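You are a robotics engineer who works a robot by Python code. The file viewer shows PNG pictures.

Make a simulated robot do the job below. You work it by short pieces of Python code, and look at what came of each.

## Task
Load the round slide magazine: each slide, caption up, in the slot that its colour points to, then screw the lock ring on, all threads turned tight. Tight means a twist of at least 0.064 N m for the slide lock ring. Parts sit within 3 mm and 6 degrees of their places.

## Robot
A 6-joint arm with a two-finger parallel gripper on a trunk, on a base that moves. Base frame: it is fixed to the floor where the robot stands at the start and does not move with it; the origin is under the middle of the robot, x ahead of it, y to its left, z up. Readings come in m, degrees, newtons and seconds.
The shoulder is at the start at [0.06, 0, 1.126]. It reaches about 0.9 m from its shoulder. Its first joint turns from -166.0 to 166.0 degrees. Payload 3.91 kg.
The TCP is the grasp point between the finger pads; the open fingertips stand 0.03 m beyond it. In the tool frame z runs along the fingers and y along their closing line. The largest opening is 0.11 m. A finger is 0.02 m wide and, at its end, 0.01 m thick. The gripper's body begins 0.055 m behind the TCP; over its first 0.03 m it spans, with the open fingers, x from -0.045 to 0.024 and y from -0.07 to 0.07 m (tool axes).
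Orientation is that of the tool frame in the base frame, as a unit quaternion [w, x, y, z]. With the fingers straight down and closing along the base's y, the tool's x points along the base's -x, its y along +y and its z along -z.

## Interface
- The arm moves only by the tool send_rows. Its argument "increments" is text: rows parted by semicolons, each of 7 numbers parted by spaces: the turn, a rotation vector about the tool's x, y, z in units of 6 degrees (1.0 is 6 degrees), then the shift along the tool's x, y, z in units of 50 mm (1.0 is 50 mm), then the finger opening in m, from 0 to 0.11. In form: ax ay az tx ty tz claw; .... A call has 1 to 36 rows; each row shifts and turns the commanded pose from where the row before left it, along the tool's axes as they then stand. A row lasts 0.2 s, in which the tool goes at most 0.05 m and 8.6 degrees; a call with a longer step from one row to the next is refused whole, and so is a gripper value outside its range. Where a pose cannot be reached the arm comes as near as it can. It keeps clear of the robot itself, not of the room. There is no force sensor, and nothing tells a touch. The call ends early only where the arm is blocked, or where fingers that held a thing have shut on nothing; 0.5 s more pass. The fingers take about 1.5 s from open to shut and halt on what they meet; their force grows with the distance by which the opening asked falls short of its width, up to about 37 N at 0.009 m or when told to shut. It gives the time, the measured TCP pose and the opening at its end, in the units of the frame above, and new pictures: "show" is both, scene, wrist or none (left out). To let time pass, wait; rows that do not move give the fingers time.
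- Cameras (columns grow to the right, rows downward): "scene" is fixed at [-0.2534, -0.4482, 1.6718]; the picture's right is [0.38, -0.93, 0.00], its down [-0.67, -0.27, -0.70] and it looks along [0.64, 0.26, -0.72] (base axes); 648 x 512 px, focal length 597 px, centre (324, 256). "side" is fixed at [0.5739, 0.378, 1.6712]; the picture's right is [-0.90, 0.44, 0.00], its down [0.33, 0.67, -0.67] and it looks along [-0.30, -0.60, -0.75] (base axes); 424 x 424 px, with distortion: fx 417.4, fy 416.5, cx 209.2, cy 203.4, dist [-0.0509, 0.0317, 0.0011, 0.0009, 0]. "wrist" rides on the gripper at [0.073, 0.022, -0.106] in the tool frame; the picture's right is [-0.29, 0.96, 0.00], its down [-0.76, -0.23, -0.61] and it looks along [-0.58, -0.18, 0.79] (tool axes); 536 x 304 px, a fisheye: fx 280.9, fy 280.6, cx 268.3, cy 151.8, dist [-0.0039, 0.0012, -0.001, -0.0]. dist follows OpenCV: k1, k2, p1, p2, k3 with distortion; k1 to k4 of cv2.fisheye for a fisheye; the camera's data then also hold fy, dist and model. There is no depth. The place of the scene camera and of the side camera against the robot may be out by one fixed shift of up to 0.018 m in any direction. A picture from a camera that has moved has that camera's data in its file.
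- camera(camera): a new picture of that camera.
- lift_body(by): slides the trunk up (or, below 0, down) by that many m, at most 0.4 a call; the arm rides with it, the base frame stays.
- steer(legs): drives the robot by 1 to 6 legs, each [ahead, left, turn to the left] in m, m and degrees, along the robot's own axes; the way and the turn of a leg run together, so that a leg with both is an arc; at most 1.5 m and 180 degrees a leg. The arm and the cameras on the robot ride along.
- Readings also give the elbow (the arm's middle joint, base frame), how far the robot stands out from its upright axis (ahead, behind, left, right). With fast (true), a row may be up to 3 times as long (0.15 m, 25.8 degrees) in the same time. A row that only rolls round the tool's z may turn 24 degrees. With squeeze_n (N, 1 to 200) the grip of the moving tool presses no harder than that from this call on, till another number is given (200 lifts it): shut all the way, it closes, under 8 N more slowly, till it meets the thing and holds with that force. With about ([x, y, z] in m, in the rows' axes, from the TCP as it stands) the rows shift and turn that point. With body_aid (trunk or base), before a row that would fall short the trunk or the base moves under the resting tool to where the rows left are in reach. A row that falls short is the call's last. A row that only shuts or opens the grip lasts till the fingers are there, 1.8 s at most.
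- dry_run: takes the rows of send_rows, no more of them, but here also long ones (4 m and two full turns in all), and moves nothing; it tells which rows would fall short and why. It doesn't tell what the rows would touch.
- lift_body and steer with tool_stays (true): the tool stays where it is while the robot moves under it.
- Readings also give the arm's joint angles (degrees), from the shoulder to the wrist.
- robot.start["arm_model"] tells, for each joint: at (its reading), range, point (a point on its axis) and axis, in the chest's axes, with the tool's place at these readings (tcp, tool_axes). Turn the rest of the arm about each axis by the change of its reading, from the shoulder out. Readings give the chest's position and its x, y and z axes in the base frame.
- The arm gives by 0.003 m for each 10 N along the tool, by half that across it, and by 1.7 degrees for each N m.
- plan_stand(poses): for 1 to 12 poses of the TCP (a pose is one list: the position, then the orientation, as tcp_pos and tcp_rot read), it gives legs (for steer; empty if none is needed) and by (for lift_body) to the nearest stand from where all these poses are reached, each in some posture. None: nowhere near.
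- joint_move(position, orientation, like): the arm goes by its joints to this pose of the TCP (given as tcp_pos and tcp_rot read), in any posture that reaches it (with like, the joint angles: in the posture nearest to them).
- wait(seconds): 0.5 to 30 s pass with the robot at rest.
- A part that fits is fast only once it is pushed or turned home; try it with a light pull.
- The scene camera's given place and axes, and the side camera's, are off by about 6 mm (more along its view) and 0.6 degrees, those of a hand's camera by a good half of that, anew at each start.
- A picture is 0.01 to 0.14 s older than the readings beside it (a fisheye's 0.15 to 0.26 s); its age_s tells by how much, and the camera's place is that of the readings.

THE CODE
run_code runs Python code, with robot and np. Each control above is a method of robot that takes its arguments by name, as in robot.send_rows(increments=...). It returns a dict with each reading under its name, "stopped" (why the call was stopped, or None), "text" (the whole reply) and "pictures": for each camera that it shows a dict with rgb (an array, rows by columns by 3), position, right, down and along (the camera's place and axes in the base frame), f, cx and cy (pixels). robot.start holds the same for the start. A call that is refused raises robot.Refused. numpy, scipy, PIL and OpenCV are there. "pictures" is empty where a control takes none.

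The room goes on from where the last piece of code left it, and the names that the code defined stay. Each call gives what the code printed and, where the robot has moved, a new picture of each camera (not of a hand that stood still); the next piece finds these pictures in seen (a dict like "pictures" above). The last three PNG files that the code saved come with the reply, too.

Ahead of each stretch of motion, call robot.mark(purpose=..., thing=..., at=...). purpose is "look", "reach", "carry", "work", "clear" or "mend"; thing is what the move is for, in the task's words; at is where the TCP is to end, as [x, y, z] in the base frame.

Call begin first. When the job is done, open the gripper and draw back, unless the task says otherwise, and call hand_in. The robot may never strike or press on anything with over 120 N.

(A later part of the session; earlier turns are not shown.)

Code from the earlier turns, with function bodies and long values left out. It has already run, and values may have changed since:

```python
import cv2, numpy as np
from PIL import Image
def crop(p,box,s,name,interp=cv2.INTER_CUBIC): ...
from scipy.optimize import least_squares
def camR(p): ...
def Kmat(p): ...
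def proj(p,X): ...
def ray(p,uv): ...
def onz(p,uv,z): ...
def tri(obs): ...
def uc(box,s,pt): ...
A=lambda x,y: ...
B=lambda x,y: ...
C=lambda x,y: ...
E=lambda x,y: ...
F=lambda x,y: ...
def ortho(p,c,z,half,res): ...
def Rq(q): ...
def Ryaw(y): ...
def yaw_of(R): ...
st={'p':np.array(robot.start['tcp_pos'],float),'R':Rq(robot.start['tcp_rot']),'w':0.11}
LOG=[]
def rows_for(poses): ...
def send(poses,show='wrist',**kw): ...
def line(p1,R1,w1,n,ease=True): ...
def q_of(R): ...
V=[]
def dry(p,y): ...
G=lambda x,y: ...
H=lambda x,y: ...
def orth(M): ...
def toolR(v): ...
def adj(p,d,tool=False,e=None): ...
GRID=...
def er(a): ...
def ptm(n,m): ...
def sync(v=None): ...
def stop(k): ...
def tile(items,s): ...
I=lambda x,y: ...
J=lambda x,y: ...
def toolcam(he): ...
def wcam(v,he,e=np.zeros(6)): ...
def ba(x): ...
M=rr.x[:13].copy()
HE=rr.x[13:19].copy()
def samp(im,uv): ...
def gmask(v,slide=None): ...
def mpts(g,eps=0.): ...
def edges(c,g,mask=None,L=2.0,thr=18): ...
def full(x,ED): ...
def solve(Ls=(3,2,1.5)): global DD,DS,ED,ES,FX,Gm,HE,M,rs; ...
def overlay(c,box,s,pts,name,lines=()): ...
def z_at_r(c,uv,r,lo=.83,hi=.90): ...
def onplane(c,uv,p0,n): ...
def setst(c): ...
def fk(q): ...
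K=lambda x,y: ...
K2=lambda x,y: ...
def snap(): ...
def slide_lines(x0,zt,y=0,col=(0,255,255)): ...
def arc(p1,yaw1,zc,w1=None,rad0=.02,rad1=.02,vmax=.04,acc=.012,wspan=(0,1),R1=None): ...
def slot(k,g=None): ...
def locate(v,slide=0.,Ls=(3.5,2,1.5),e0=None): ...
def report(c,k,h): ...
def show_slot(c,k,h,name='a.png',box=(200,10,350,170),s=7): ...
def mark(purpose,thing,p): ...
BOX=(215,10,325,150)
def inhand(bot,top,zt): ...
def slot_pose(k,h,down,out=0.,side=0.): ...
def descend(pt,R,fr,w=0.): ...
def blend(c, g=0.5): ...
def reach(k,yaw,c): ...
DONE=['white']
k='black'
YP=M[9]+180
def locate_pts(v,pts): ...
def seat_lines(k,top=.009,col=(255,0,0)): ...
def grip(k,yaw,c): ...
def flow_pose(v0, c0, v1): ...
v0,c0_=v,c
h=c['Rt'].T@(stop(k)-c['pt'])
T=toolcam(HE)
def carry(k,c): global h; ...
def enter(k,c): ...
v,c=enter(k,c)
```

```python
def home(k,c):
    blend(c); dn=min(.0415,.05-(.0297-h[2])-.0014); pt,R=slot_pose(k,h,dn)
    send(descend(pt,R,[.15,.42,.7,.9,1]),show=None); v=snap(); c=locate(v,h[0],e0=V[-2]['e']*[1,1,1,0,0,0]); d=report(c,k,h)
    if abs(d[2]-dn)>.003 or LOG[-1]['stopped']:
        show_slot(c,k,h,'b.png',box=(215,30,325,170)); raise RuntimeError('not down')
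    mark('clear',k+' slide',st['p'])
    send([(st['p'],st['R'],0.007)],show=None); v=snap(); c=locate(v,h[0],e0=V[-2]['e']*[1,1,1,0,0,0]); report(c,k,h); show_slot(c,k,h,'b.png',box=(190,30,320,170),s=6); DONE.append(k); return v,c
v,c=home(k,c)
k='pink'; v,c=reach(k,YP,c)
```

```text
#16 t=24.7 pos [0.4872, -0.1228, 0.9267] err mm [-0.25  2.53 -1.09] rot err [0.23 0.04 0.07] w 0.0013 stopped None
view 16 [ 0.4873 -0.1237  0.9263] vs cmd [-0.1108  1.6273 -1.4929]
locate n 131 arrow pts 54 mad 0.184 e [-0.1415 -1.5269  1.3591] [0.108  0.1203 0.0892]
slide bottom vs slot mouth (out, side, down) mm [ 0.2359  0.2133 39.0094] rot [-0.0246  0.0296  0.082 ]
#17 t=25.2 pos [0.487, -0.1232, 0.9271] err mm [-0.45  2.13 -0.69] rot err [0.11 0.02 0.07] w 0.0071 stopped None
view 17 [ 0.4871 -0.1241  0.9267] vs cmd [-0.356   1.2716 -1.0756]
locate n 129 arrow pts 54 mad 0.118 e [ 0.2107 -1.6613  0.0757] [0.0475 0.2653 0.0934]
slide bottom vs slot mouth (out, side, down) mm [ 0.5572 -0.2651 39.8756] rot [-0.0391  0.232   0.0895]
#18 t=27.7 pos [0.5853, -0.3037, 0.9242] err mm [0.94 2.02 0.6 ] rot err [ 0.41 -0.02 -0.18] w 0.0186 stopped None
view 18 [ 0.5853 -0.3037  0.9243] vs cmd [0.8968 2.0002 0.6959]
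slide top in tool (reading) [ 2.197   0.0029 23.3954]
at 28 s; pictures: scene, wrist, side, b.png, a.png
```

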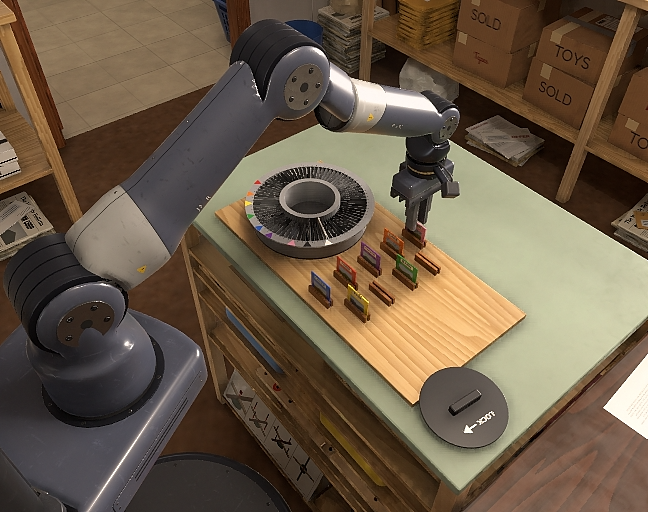

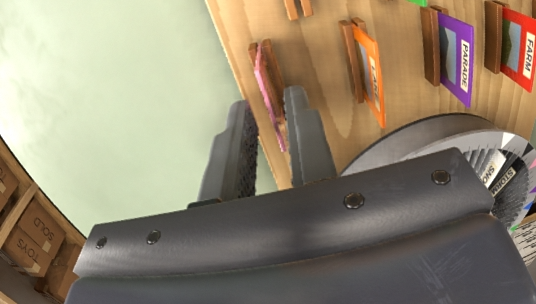

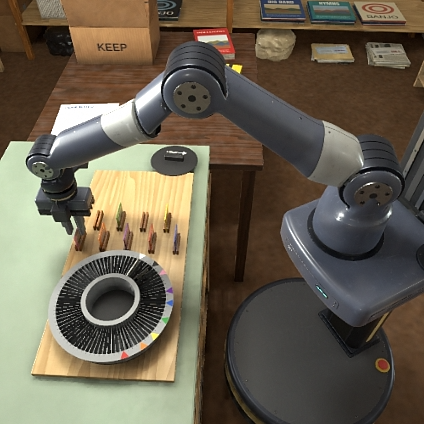

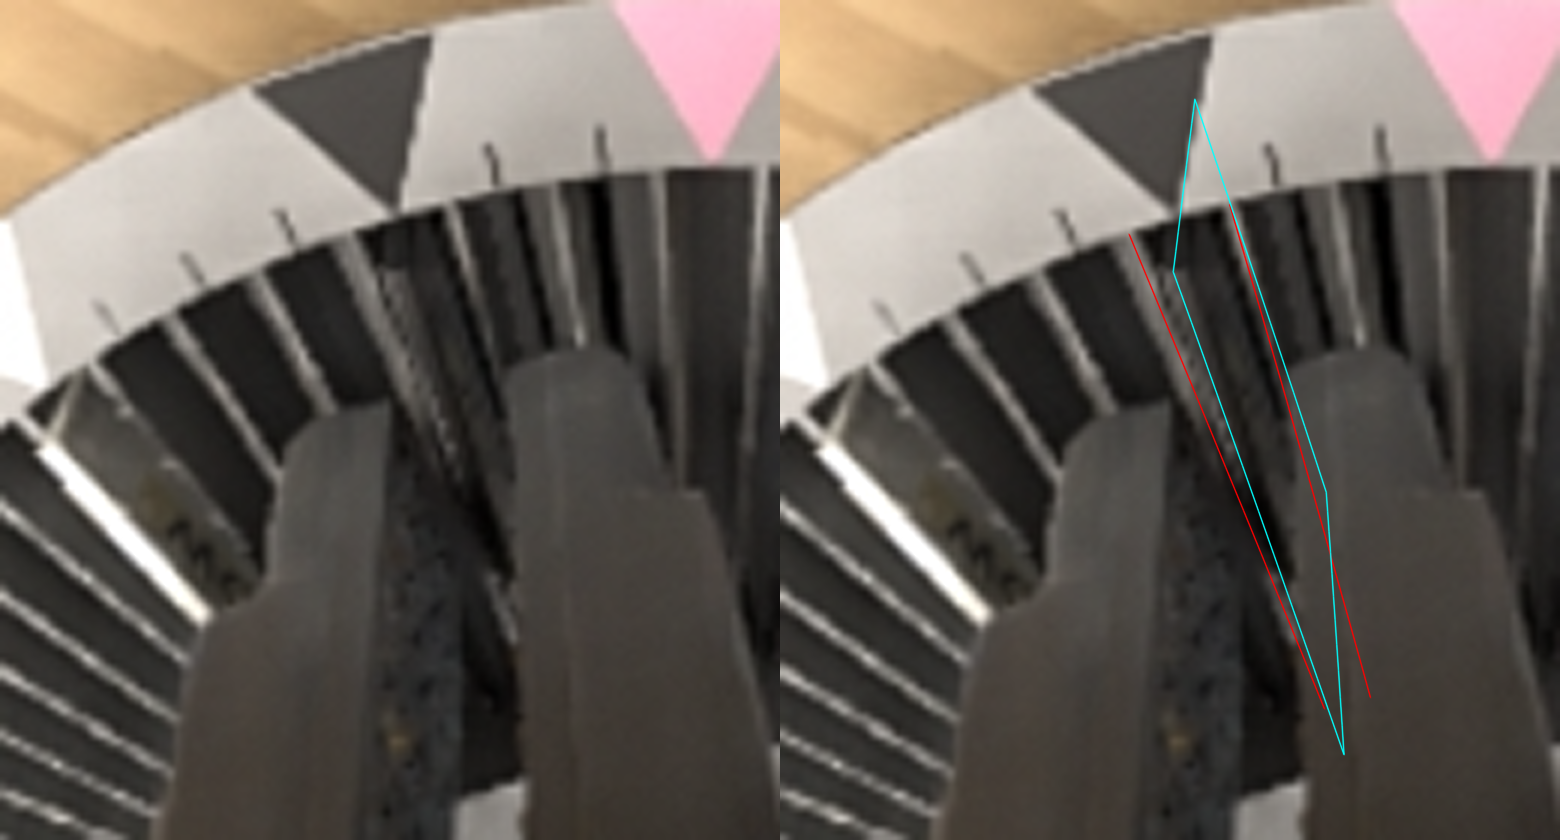

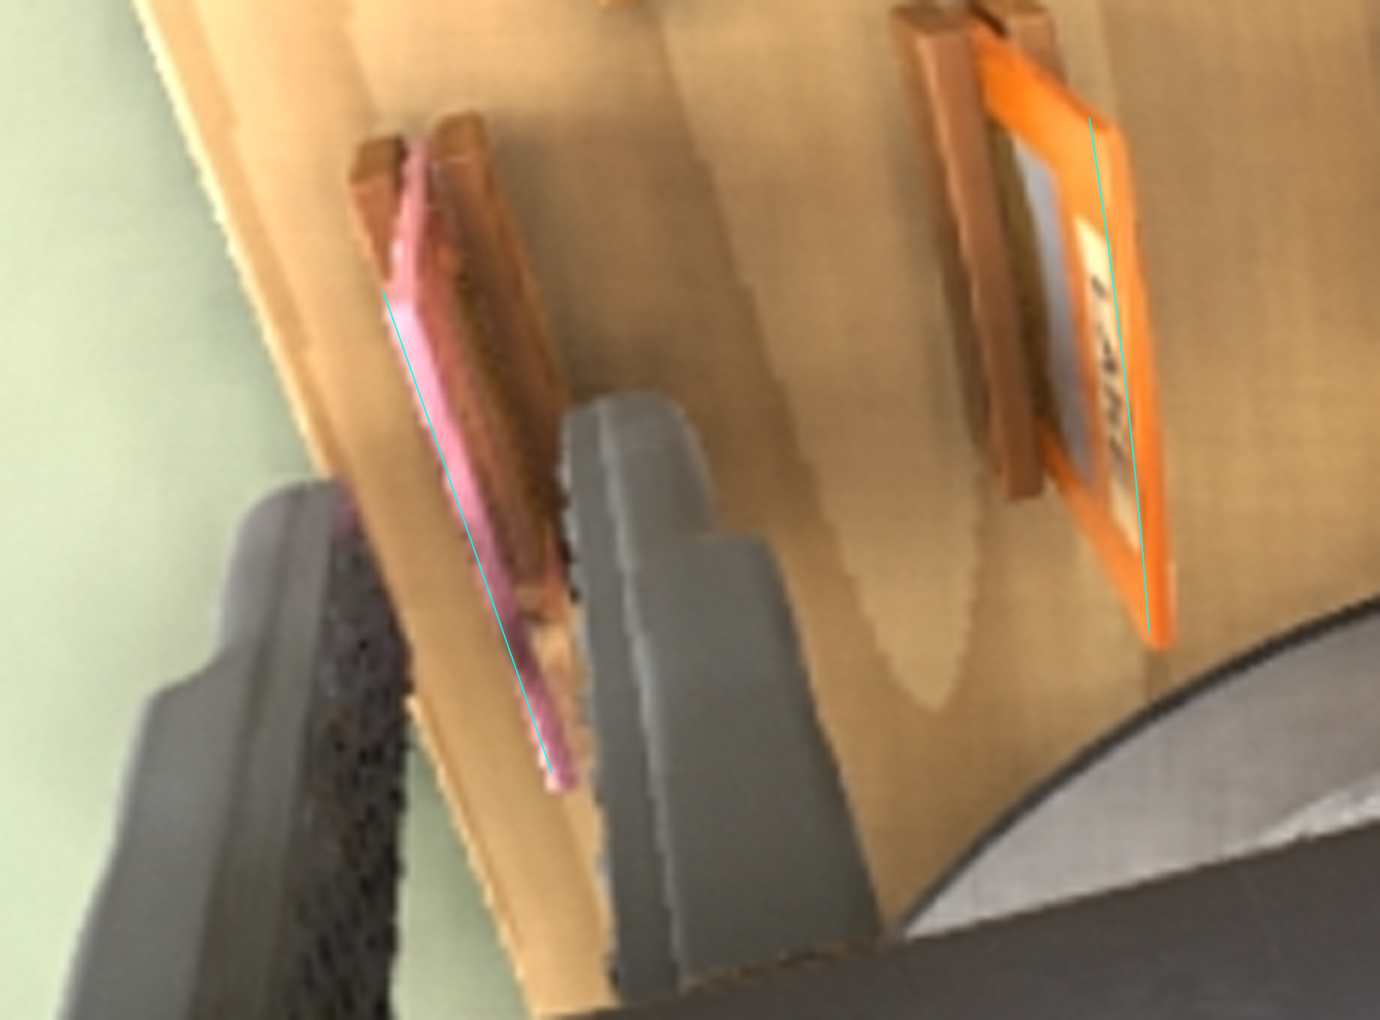

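```python
def take(k,yaw,v,pts):
    global h
    c=locate_pts(v,pts); setst(c); t=c['Rt'].T@(stop(k)-c['pt'])
    dy=t[1]-.0003 if abs(t[1]-.0003)>.001 else 0; dz=(t[2]-.0232)*.6 if abs(t[2]-.0232)>.0018 else 0
    g=c['pt']+c['Rt']@np.array([0,dy,dz])
    send(([(g,st['R'],.012)] if dy or dz else [])+[(g,st['R'],0.)],show=None,squeeze_n=20); v1=snap(); c=flow_pose(v,c,v1)
    h=c['Rt'].T@(stop(k)-c['pt']); h[1]=.0003
    T=toolcam(HE); T['rgb']=v1['rgb']
    Image.fromarray(np.hstack([overlay(T,BOX,7,[],None),overlay(T,BOX,7,[],None,slide_lines(h[0],h[2],h[1]))])).save('a.png'); return v1,c
v,c=take(k,YP,v,{('pink',1):(399,300),('pink',0):(562,791),('orange',1):(1111,127),('orange',0):(1161,648)})
```

```text
res [-0.5  0.3  0.3 -0.7 -0.4  0.4  0.5 -0.3] e [ 0.5315 -1.0625 -1.6707] top in tool [ 1.507   0.9687 21.7185]
#19 t=28.9 pos [0.5854, -0.3041, 0.9245] err mm [-0.39  0.69  1.87] rot err [-0.52 -0.05  0.17] w 0.0014 stopped None
view 19 [ 0.5853 -0.3043  0.9242] vs cmd [-0.4481  0.4603  1.6067]
flow n 8 [-0.  -0.2  0.1 -0.1 -0.2  0.  -0.  -0.1  0.2  0.4  0.  -0.2 -0.  -0.1 -0.1  0.5] top in tool [ 1.4899  0.8547 21.8634]
at 29 s; pictures: scene, wrist, side, a.png
```

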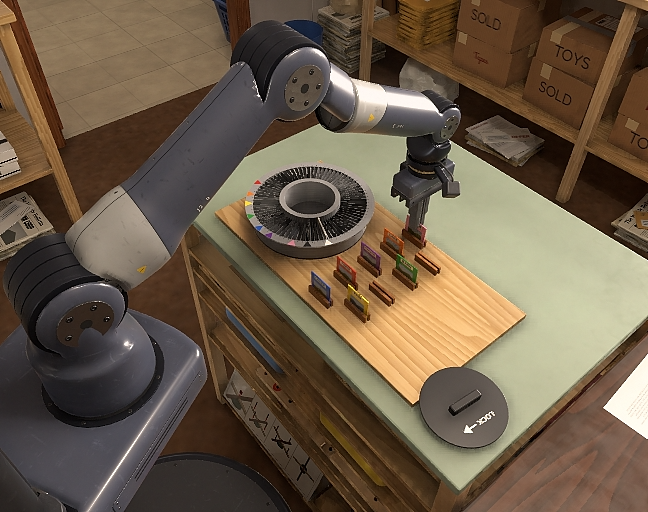

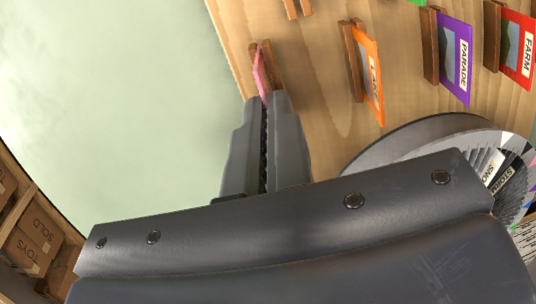

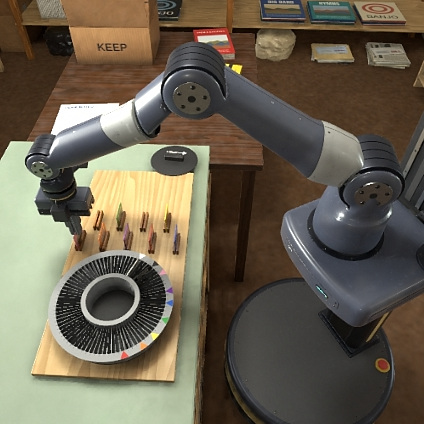

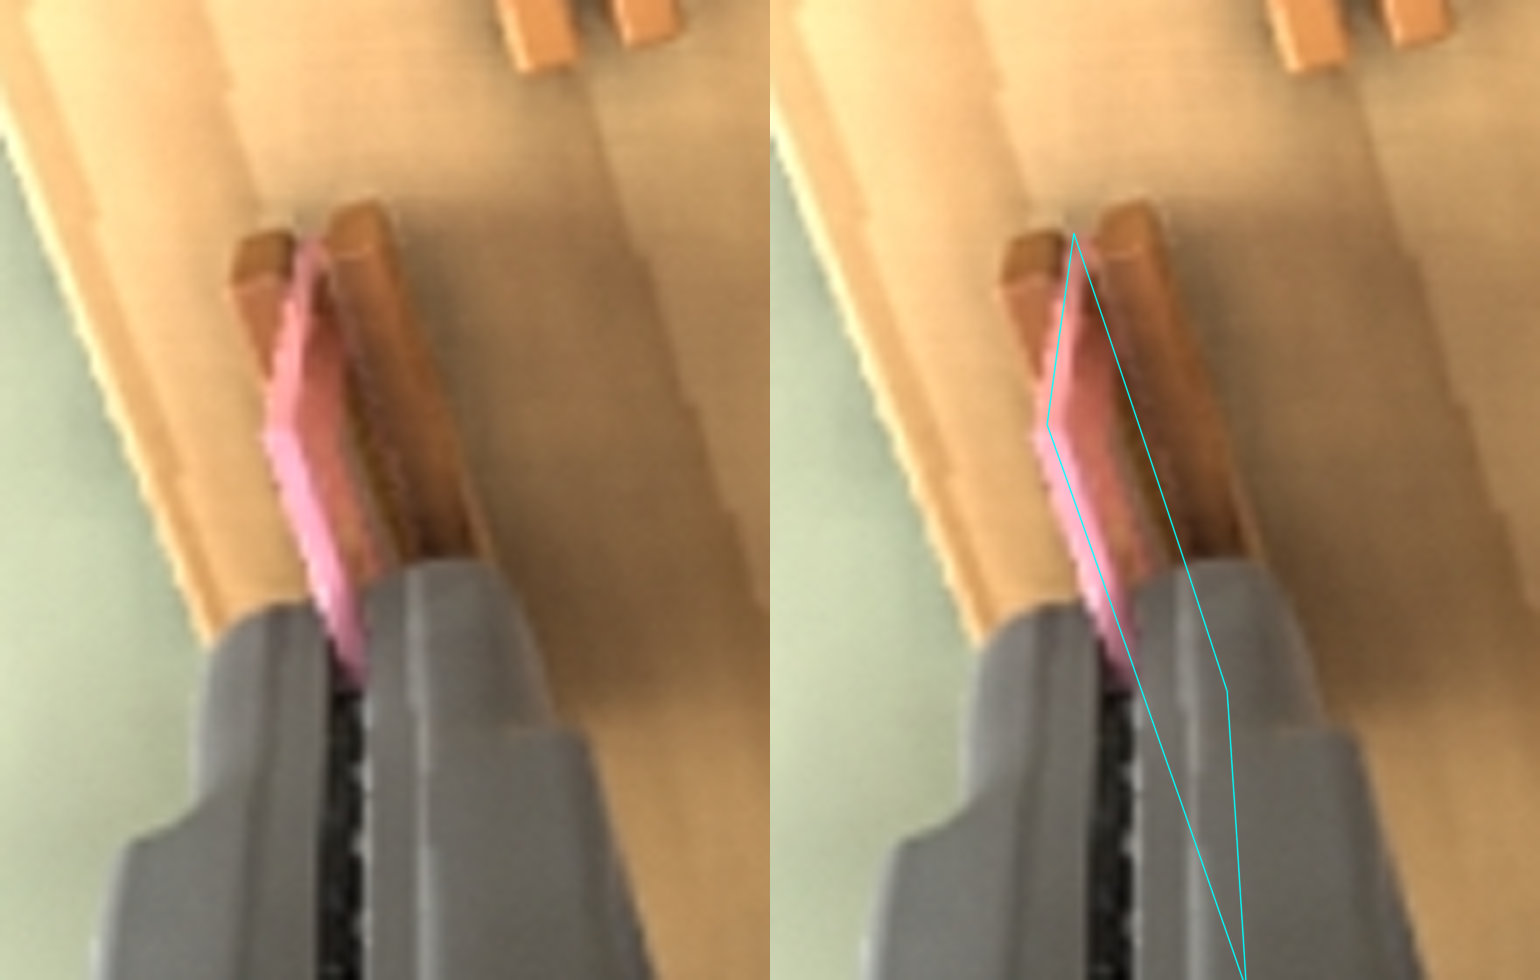

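```python
b,t=inhand((310,238),(280,432),h[2]); h[0]=(b[0]+t[0])/2-.025
v,c=carry(k,c)
```

```text
near corners: bottom [25.8385  0.7162 71.8634] top [25.8831  0.3384 21.8634]
#20 t=31.9 pos [0.4813, -0.105, 0.9851] err mm [-1.93  0.57  2.54] rot err [-0.11 -0.01 -0.03] w 0.0016 stopped None
view 20 [ 0.4819 -0.1055  0.9843] vs cmd [-1.3423  0.0941  1.7624]
locate n 202 arrow pts 80 mad 0.104 e [ 0.525  -0.1787 -0.7039] [ 0.0125  0.0254 -0.0186]
slide bottom vs slot mouth (out, side, down) mm [  1.1663   0.1831 -15.06  ] rot [-0.1298  0.0358  0.0186]
#21 t=33.2 pos [0.4817, -0.1047, 0.9713] err mm [-1.63  0.86  0.24] rot err [ 0.25 -0.33 -0.15] w 0.0016 stopped None
view 21 [ 0.482  -0.1048  0.9713] vs cmd [-1.2804  0.7728  0.2024]
locate n 197 arrow pts 80 mad 0.112 e [ 0.7002 -1.0668  0.1852] [-0.0091 -0.2467 -0.0154]
slide bottom vs slot mouth (out, side, down) mm [ 0.1434 -0.4318 -2.8822] rot [ 0.1704 -0.5338 -0.0299]
at 33 s; pictures: scene, wrist, side, a.png
```

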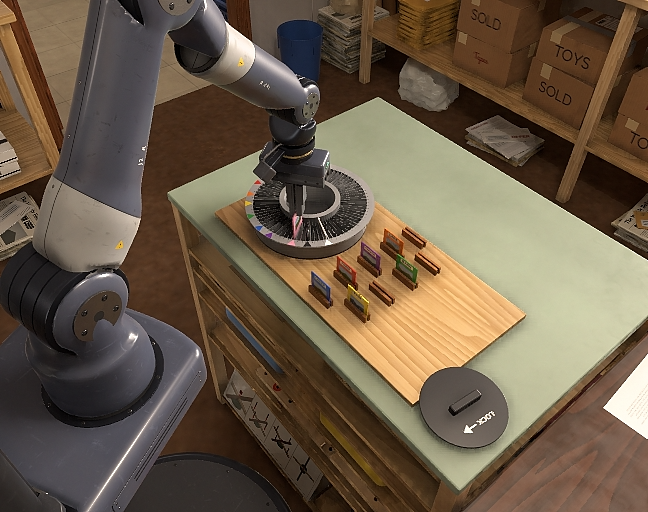

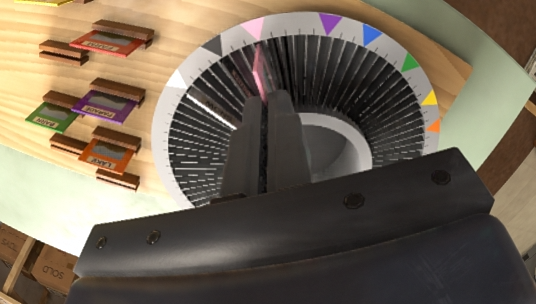

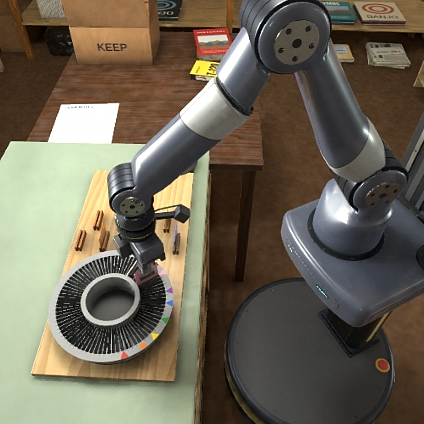

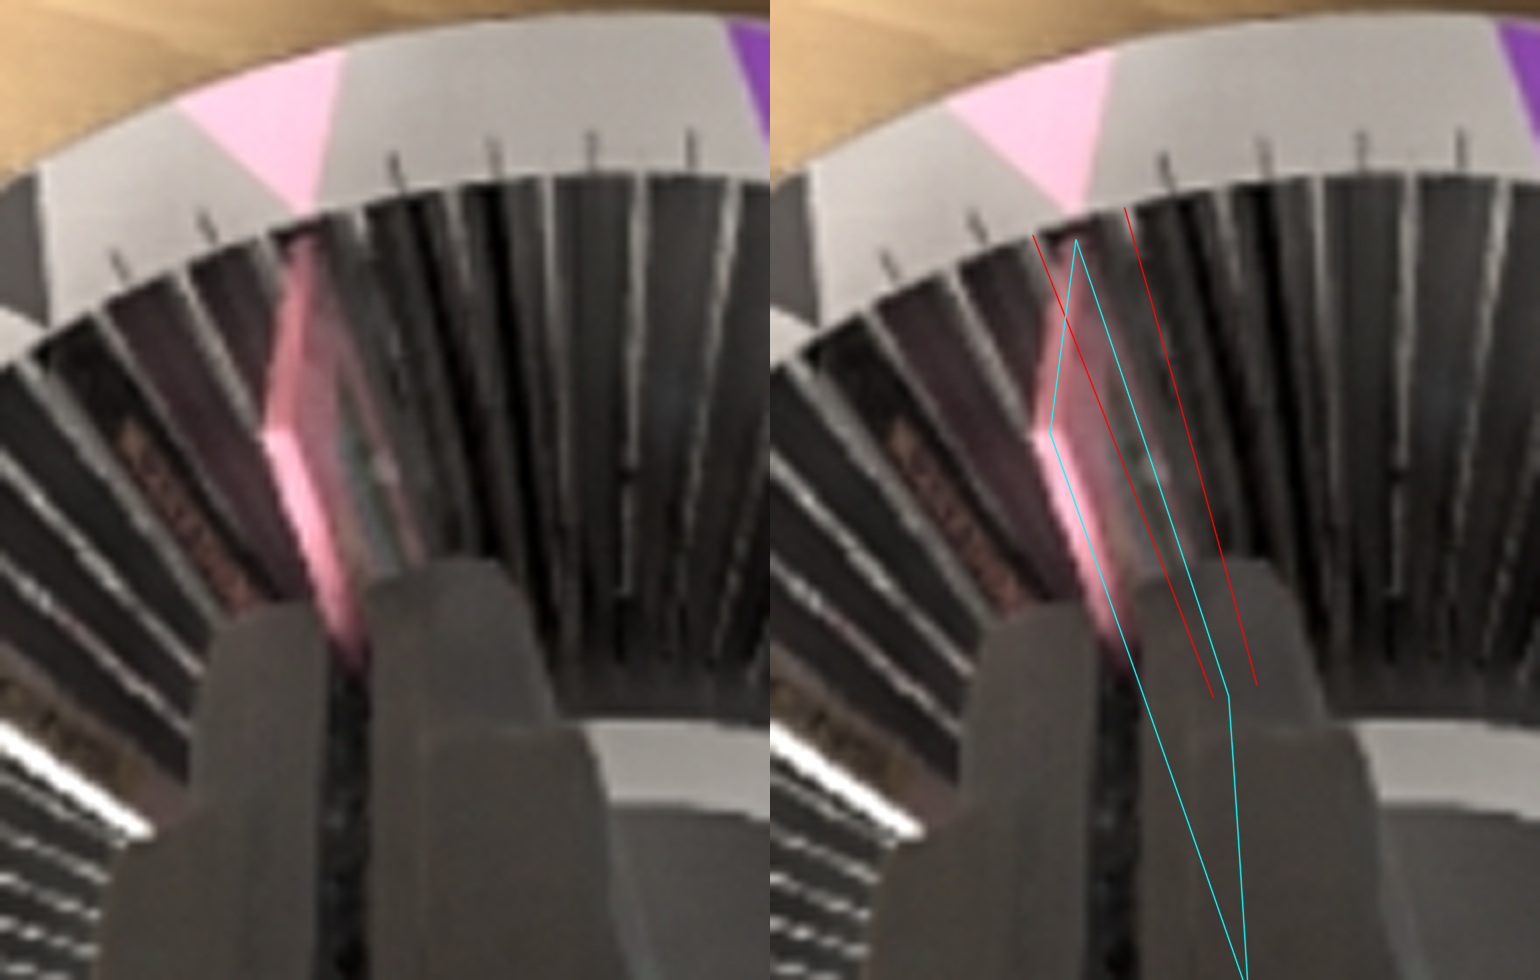

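```python
v,c=enter(k,c)
```

```text
#22 t=34.0 pos [0.4833, -0.1035, 0.9625] err mm [-0.22  2.03 -0.06] rot err [ 0.14 -0.34 -0.15] w 0.0016 stopped None
view 22 [ 0.4835 -0.1042  0.9623] vs cmd [-0.0462  1.3145 -0.2323]
locate n 193 arrow pts 78 mad 0.107 e [-0.0234 -0.9351  1.9939] [-0.0051  0.1842  0.0507]
slide bottom vs slot mouth (out, side, down) mm [-0.1799  0.367   4.2406] rot [ 0.0139 -0.1602 -0.0527]
at 34 s; pictures: scene, wrist, side, a.png
```

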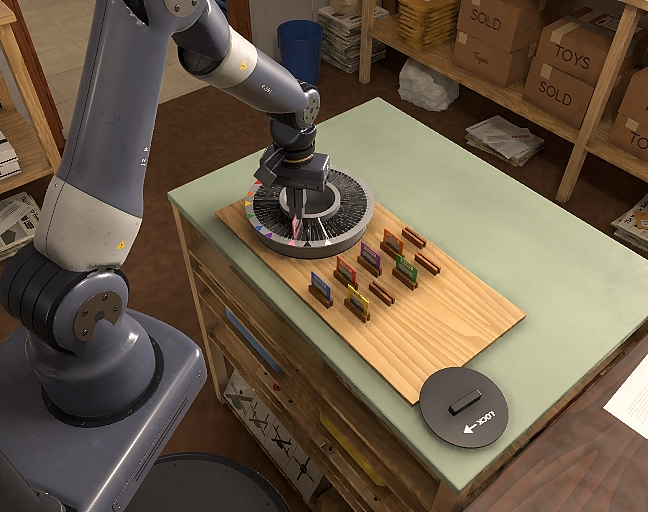

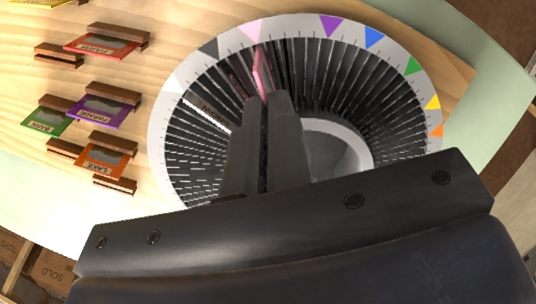

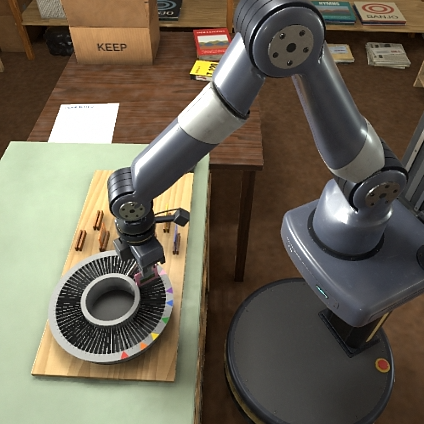

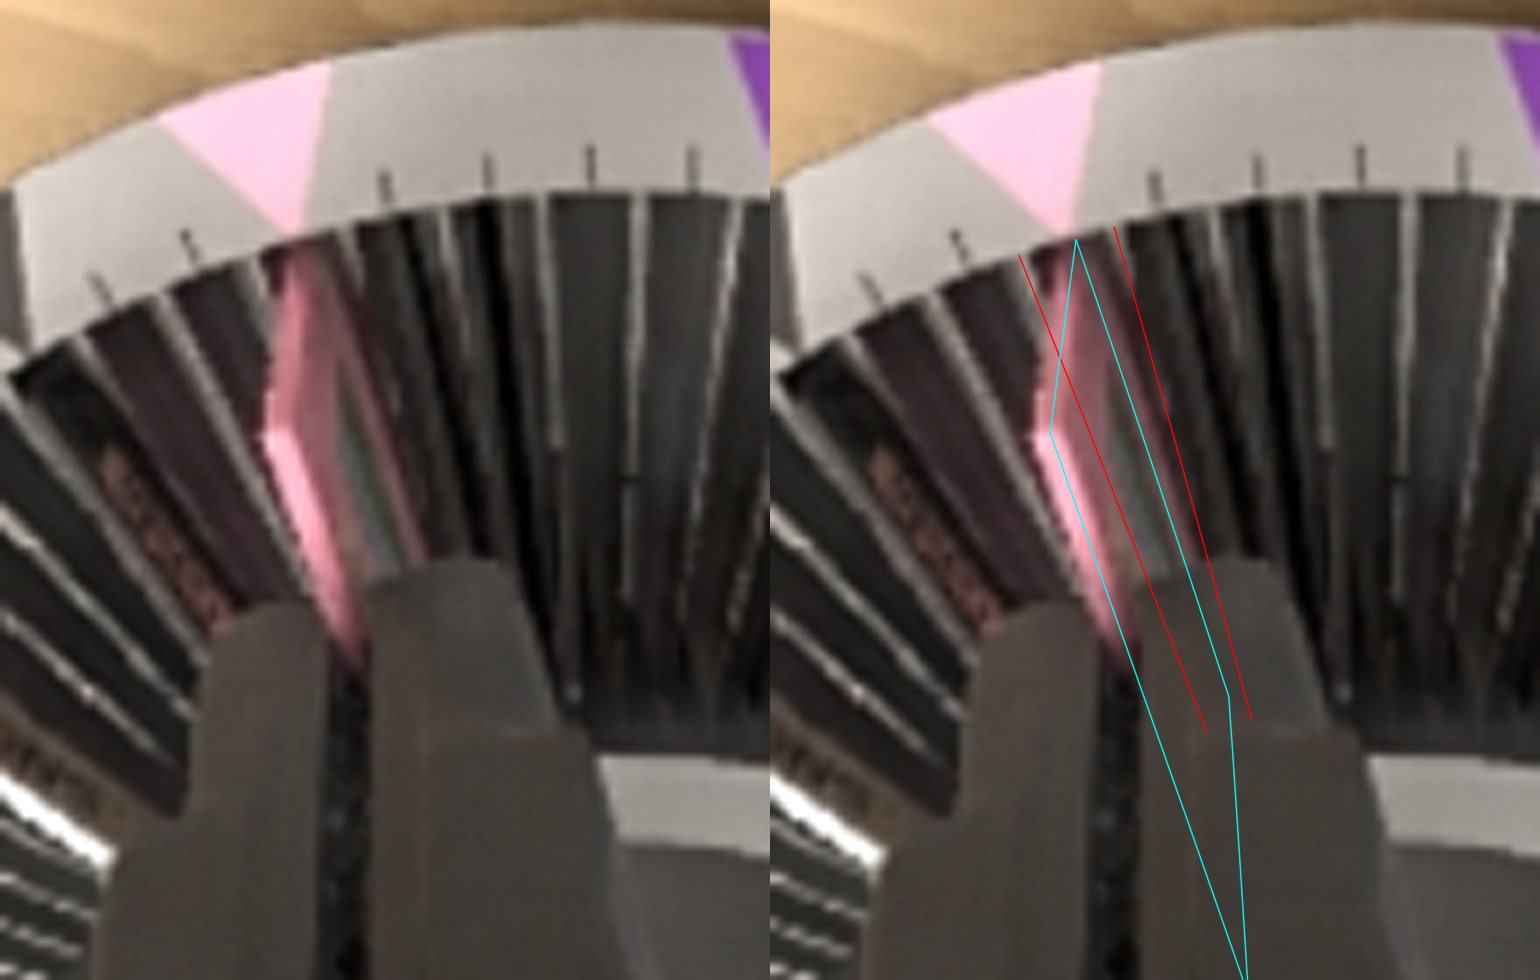

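```python
blend(c); pt,R=slot_pose(k,h,.014)
send(descend(pt,R,[.4,1]),show=None); v=snap(); c=locate(v,h[0],e0=V[-2]['e']*[1,1,1,0,0,0]); d=report(c,k,h); show_slot(c,k,h,'c.png',box=BOX)
def slip(v0,v1):
    T=toolcam(HE); u=proj(T,[h[0]+.025,h[1],h[2]])[0]; x,y=int(round(u[0])),int(round(u[1]))
    t=v0['rgb'][y-5:y+6,x-2:x+4].astype(np.float32); im=v1['rgb'][y-11:y+12,x-8:x+10].astype(np.float32)
    m=cv2.matchTemplate(im,t,cv2.TM_CCOEFF_NORMED); j=np.unravel_index(m.argmax(),m.shape); print('slip px',j[1]-6,j[0]-6,round(float(m.max()),2)); return max(abs(j[1]-6),abs(j[0]-6))
if slip(V[-3],v)<=1 and d[2]>.0115:
    v,c=home(k,c); k='purple'; v,c=reach(k,YP,c)
```

```text
#23 t=34.8 pos [0.4825, -0.1049, 0.9533] err mm [-1.02  0.63 -1.26] rot err [ 0.14 -0.34 -0.15] w 0.0016 stopped None
view 23 [ 0.4827 -0.105   0.952 ] vs cmd [-0.8041  0.536  -2.5703]
locate n 177 arrow pts 66 mad 0.106 e [ 0.8027 -0.5786  2.6447] [ 0.0069 -0.0062 -0.0307]
slide bottom vs slot mouth (out, side, down) mm [-0.3377 -0.1438 13.9293] rot [ 0.081  -0.2748 -0.0178]
slip px 0 0 0.99
#24 t=35.9 pos [0.4832, -0.1046, 0.9292] err mm [-0.32  0.93  1.41] rot err [ 0.23  0.01 -0.15] w 0.0016 stopped None
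view 24 [ 0.4828 -0.1047  0.9283] vs cmd [-0.7639  0.8809  0.4566]
locate n 138 arrow pts 54 mad 0.11 e [ 0.1058 -0.3592 -0.0165] [ 0.0414  0.1357 -0.0241]
slide bottom vs slot mouth (out, side, down) mm [ 0.9211  0.4272 40.319 ] rot [ 0.1384  0.2668 -0.015 ]
#25 t=36.5 pos [0.4811, -0.1043, 0.9272] err mm [-2.42  1.23 -0.59] rot err [ 0.22  0.13 -0.15] w 0.0069 stopped None
view 25 [ 0.482  -0.1042  0.9262] vs cmd [-1.4951  1.314  -1.5667]
locate n 142 arrow pts 60 mad 0.112 e [ 0.3583 -0.5693  0.2537] [ 0.0305 -0.0174 -0.0594]
slide bottom vs slot mouth (out, side, down) mm [ 1.2852  0.7969 42.0732] rot [ 0.068   0.201  -0.0571]
#26 t=39.3 pos [0.4827, -0.2505, 0.9219] err mm [-0.03 -0.37 -1.7 ] rot err [-0.16  0.04  0.3 ] w 0.0185 stopped None
view 26 [ 0.4824 -0.2505  0.9218] vs cmd [-0.2937 -0.3814 -1.7607]
slide top in tool (reading) [-0.4986 -0.104  20.9386]
at 39 s; pictures: scene, wrist, side, c.png, b.png, a.png
```

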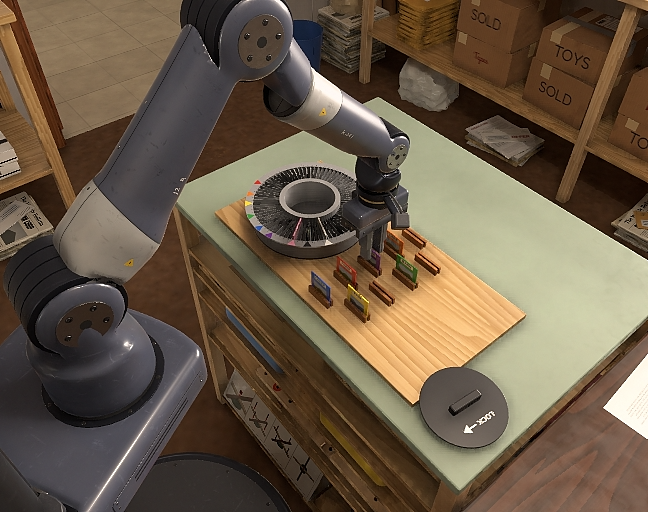

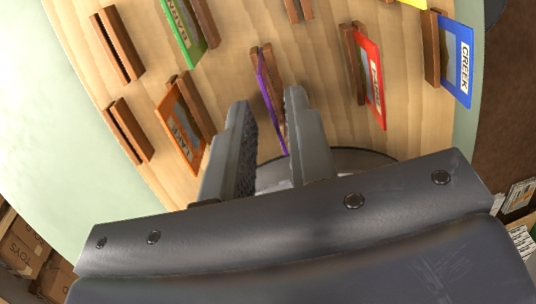

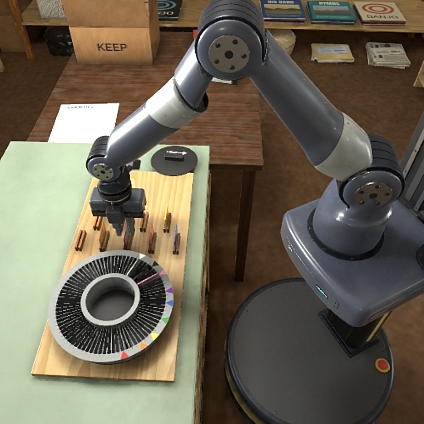

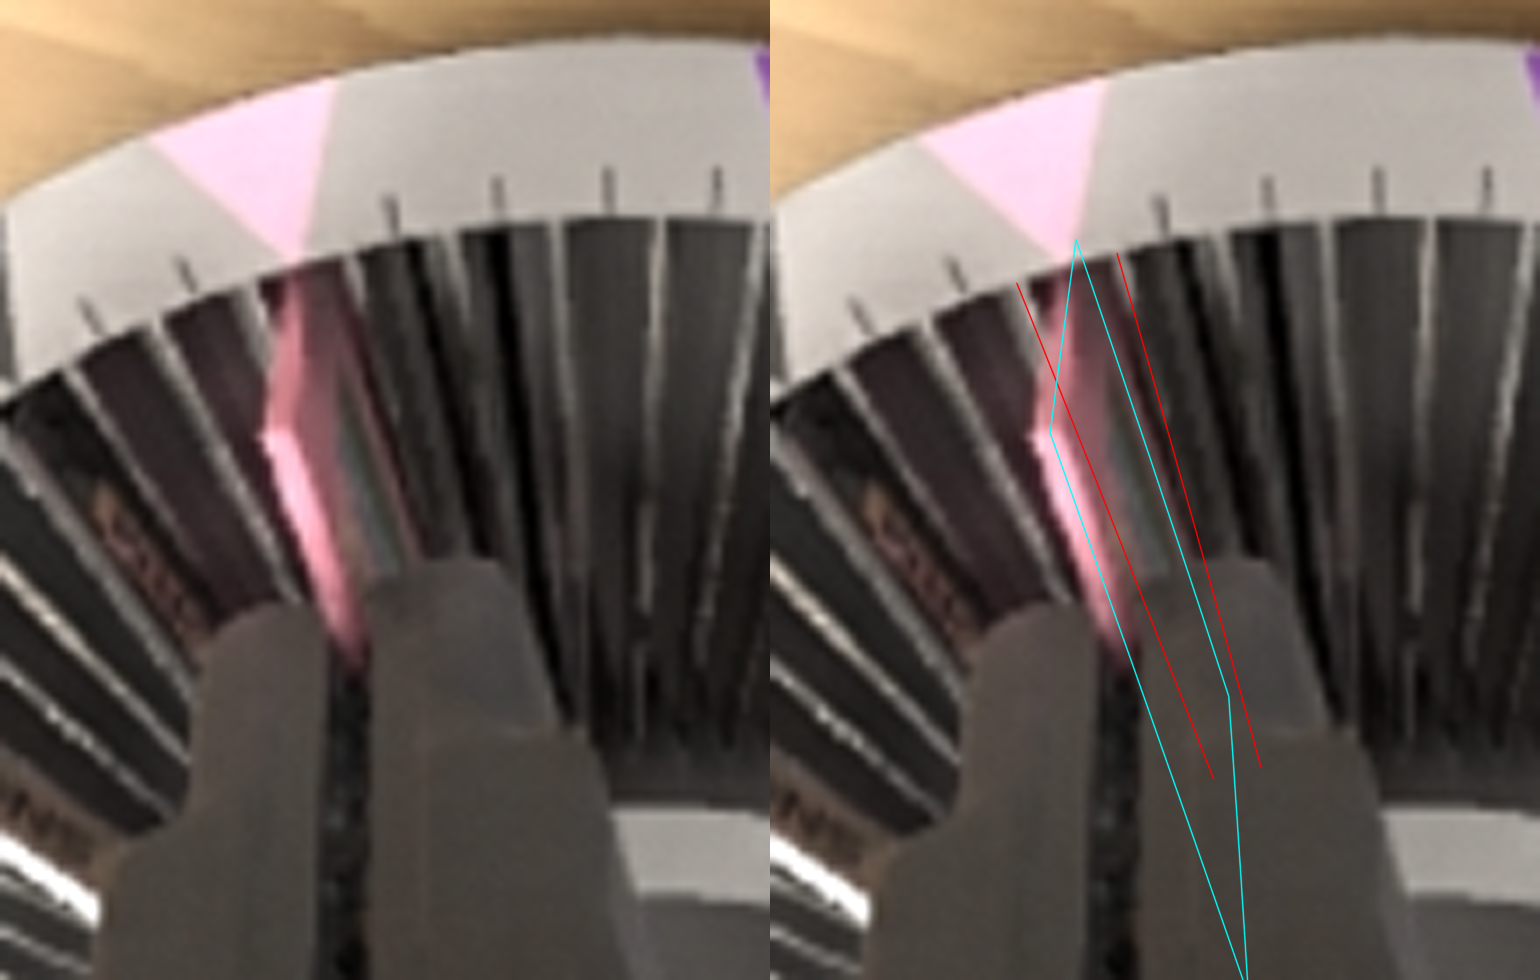

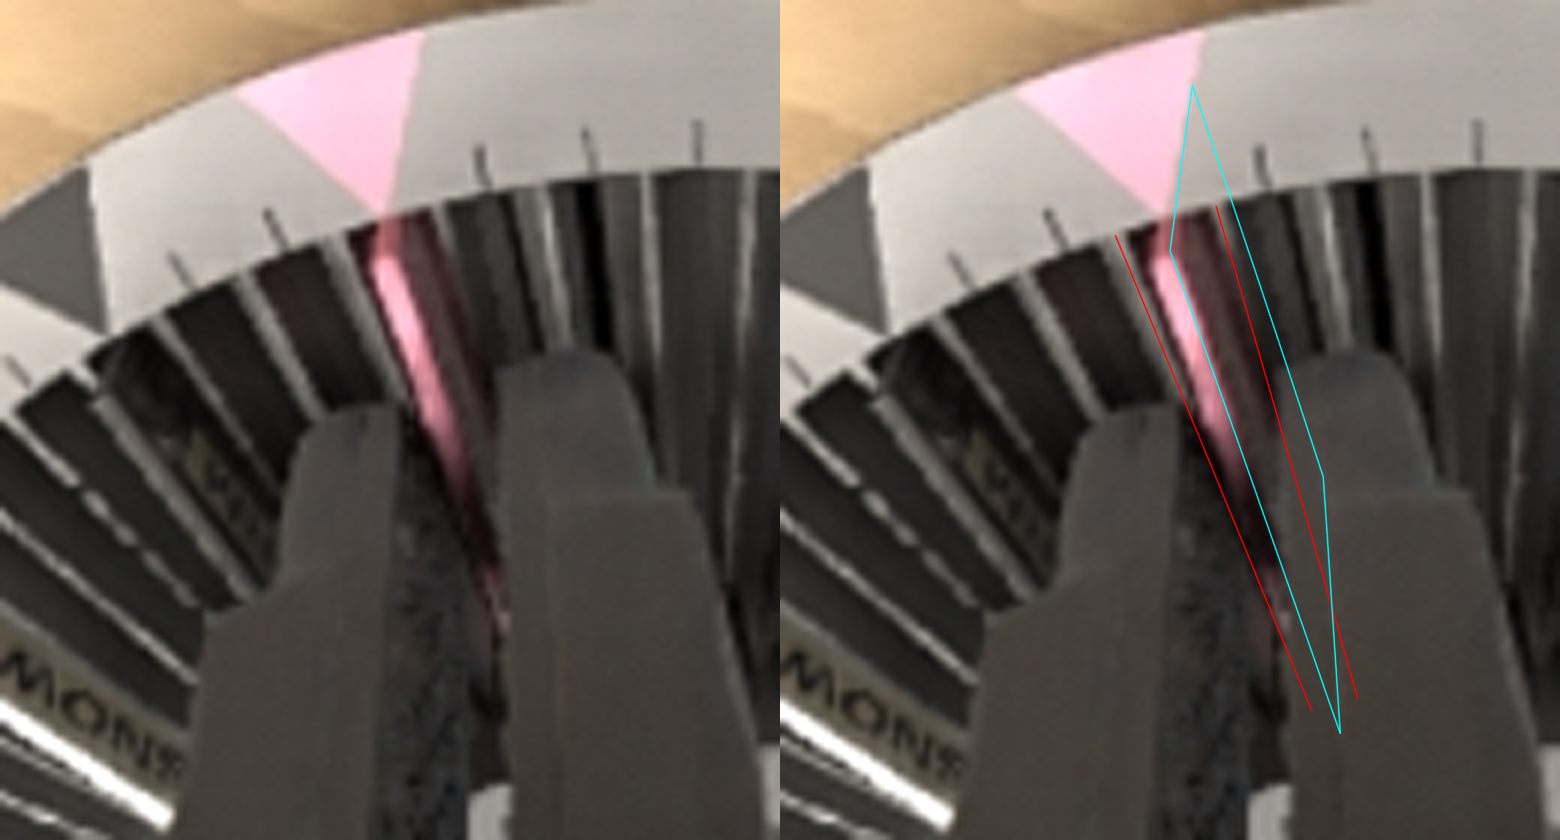

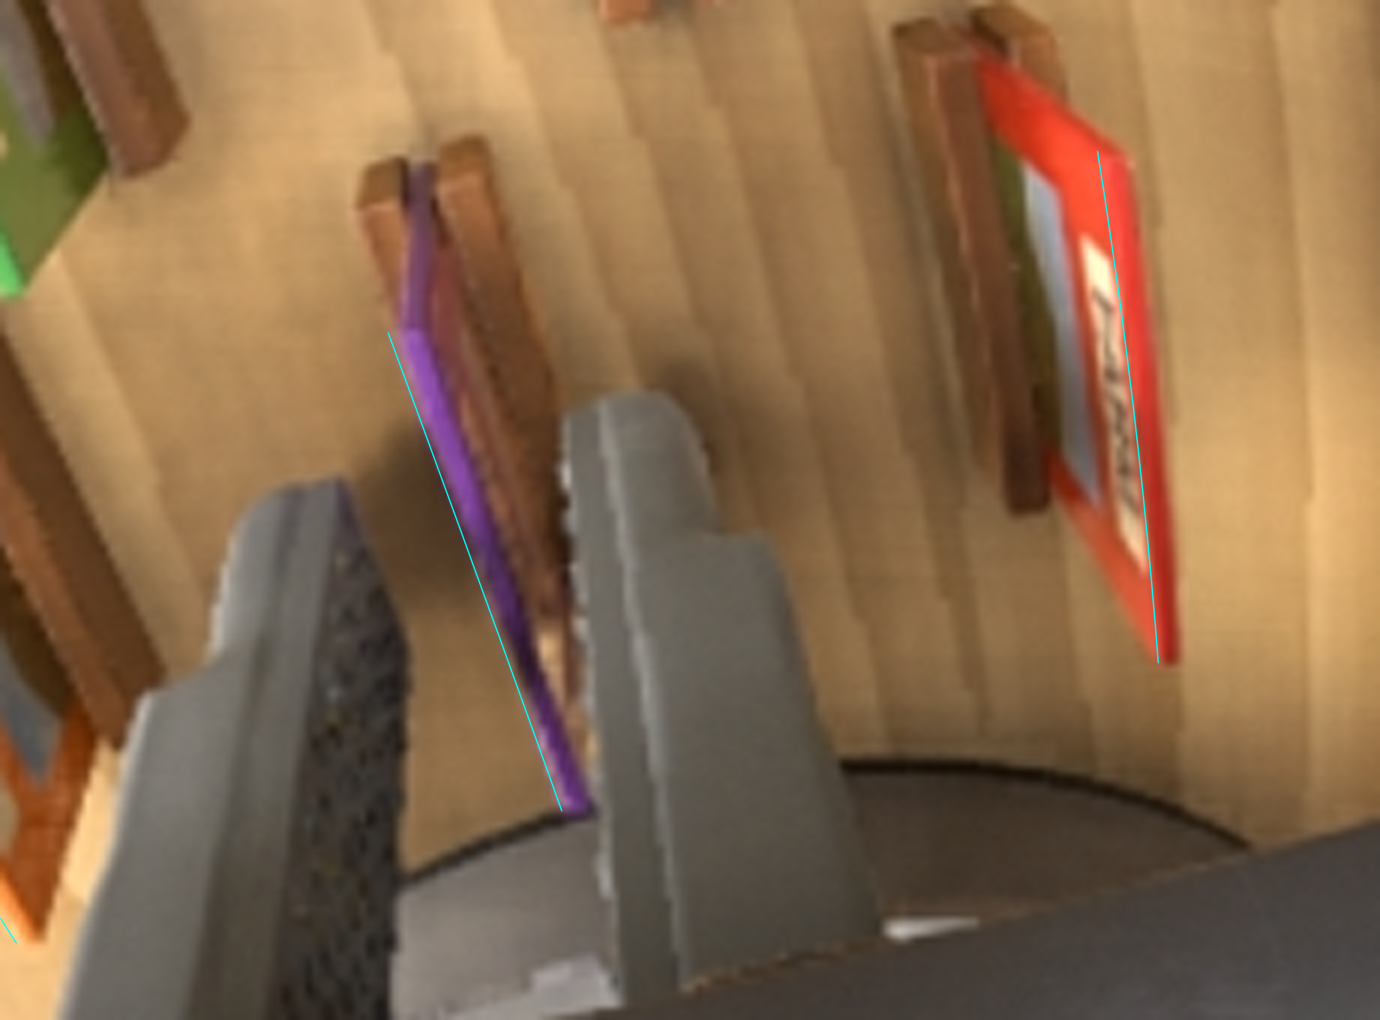

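```python
v,c=take(k,YP,v,{('purple',1):(412,331),('purple',0):(577,815),('red',1):(1117,156),('red',0):(1168,665),('orange',0):(33,941),('green',0):(10,295)})
```

```text
res [-0.4  0.6  0.3 -0.6 -0.4  0.1  0.6 -0.  -0.1  0.4  0.  -0.6] e [ 0.8547 -1.4821  0.3651] top in tool [-1.3777  1.3671 21.3048]
#27 t=40.8 pos [0.4813, -0.2508, 0.9242] err mm [-1.06  0.67  0.85] rot err [ 0.09 -0.31 -0.03] w 0.0012 stopped None
view 27 [ 0.4817 -0.2508  0.9233] vs cmd [-0.7042  0.6445 -0.0746]
flow n 16 [-0.3 -0.9 -0.  -0.1  0.5 -0.  -0.2  1.1 -0.9 -0.5  0.1  0.1  0.4 -0.3  0.3 -0.1 -0.1  0.  -0.1 -0.2 -0.   0.1  0.1 -0.   0.7  0.8 -0.2  0.6 -0.1  0.   0.
  0. ] top in tool [-0.7121 -0.1215 21.2689]
at 41 s; pictures: scene, wrist, side, a.png
```

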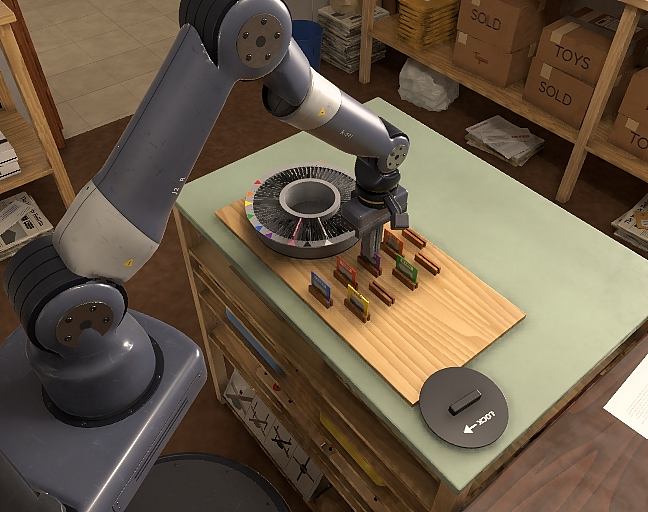

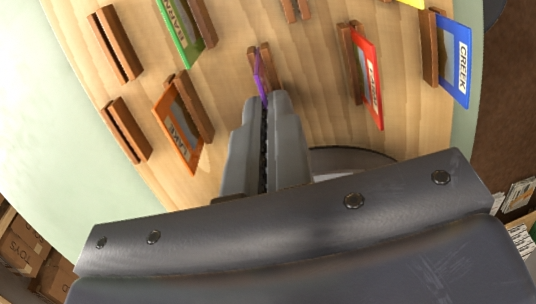

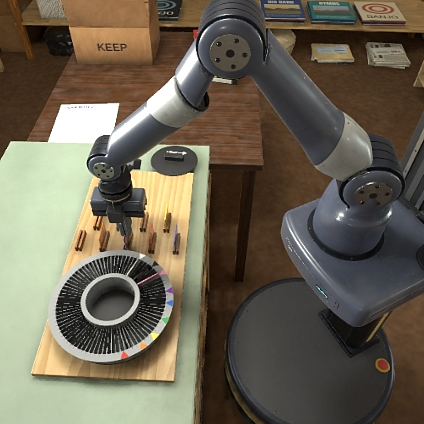

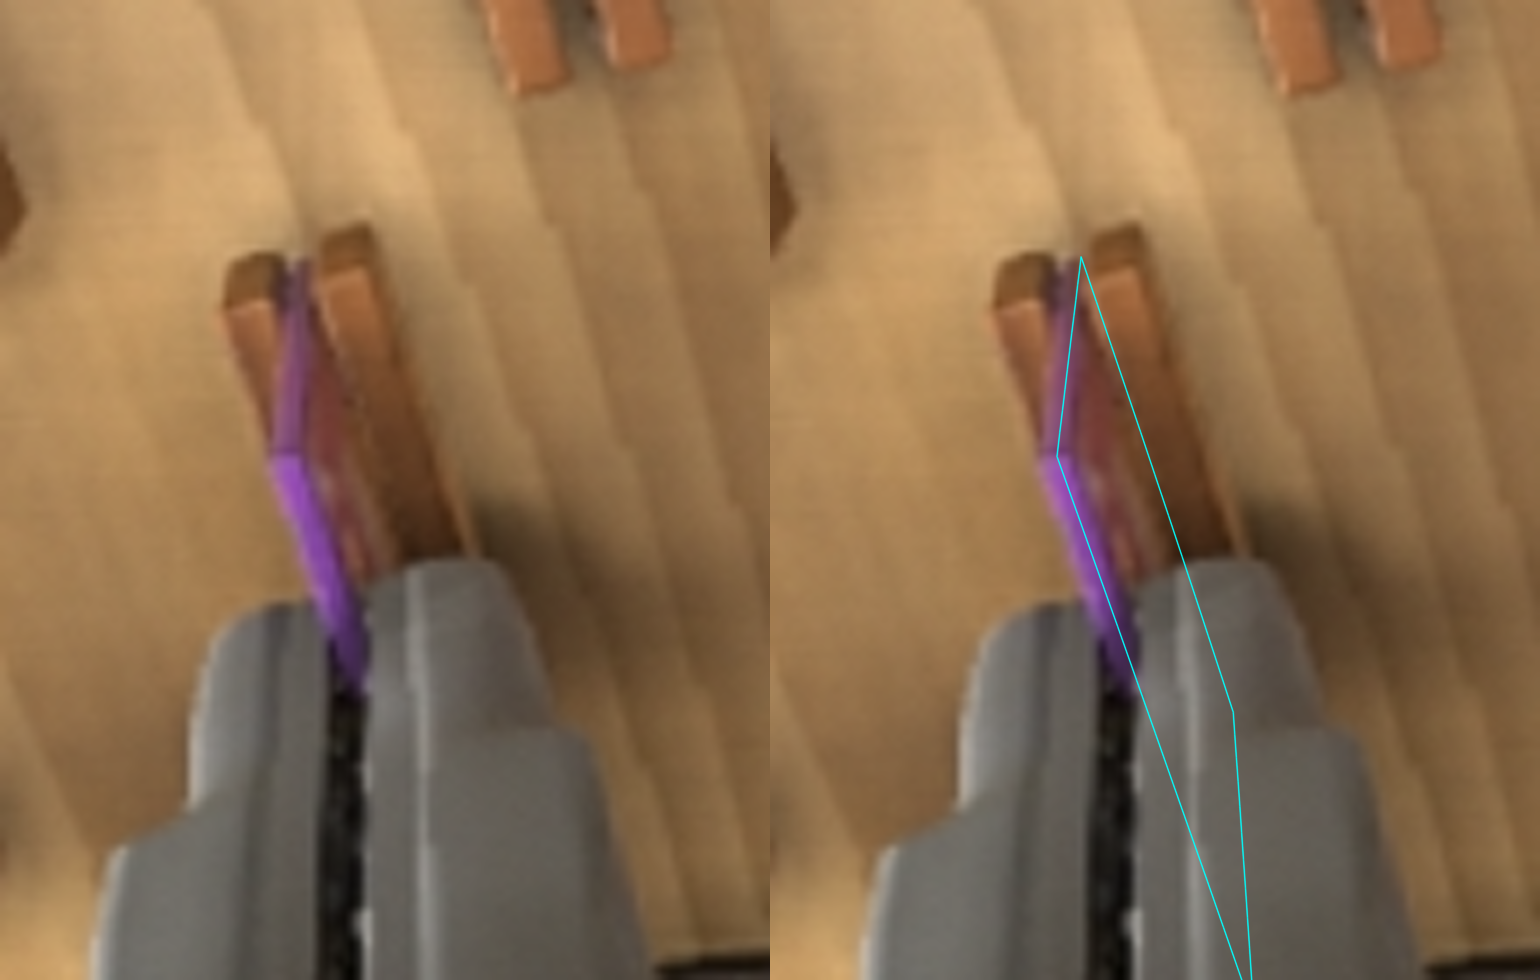

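```python
v,c=carry(k,c)
```

```text
#28 t=44.4 pos [0.4839, -0.0699, 0.982] err mm [0.01 1.97 0.04] rot err [ 0.37  0.18 -0.49] w 0.0016 stopped None
view 28 [ 0.4837 -0.0702  0.982 ] vs cmd [-0.2367  1.6475  0.0643]
locate n 219 arrow pts 90 mad 0.11 e [ 0.3536 -0.5806  1.039 ] [ 0.0716 -0.078  -0.0055]
slide bottom vs slot mouth (out, side, down) mm [  0.6678   0.7532 -15.1009] rot [ 0.2504  0.1607 -0.4071]
#29 t=45.4 pos [0.4845, -0.0723, 0.9716] err mm [ 0.52 -0.4   1.14] rot err [ 0.1  -0.13  0.09] w 0.0016 stopped None
view 29 [ 0.4843 -0.0719  0.9707] vs cmd [ 0.349  -0.0166  0.2011]
locate n 211 arrow pts 90 mad 0.108 e [-0.6939  0.1028  0.3544] [ 0.0416  0.0441 -0.0175]
slide bottom vs slot mouth (out, side, down) mm [ 0.3088  0.0001 -3.0584] rot [-0.0066 -0.198   0.0692]
at 45 s; pictures: scene, wrist, side, a.png
```

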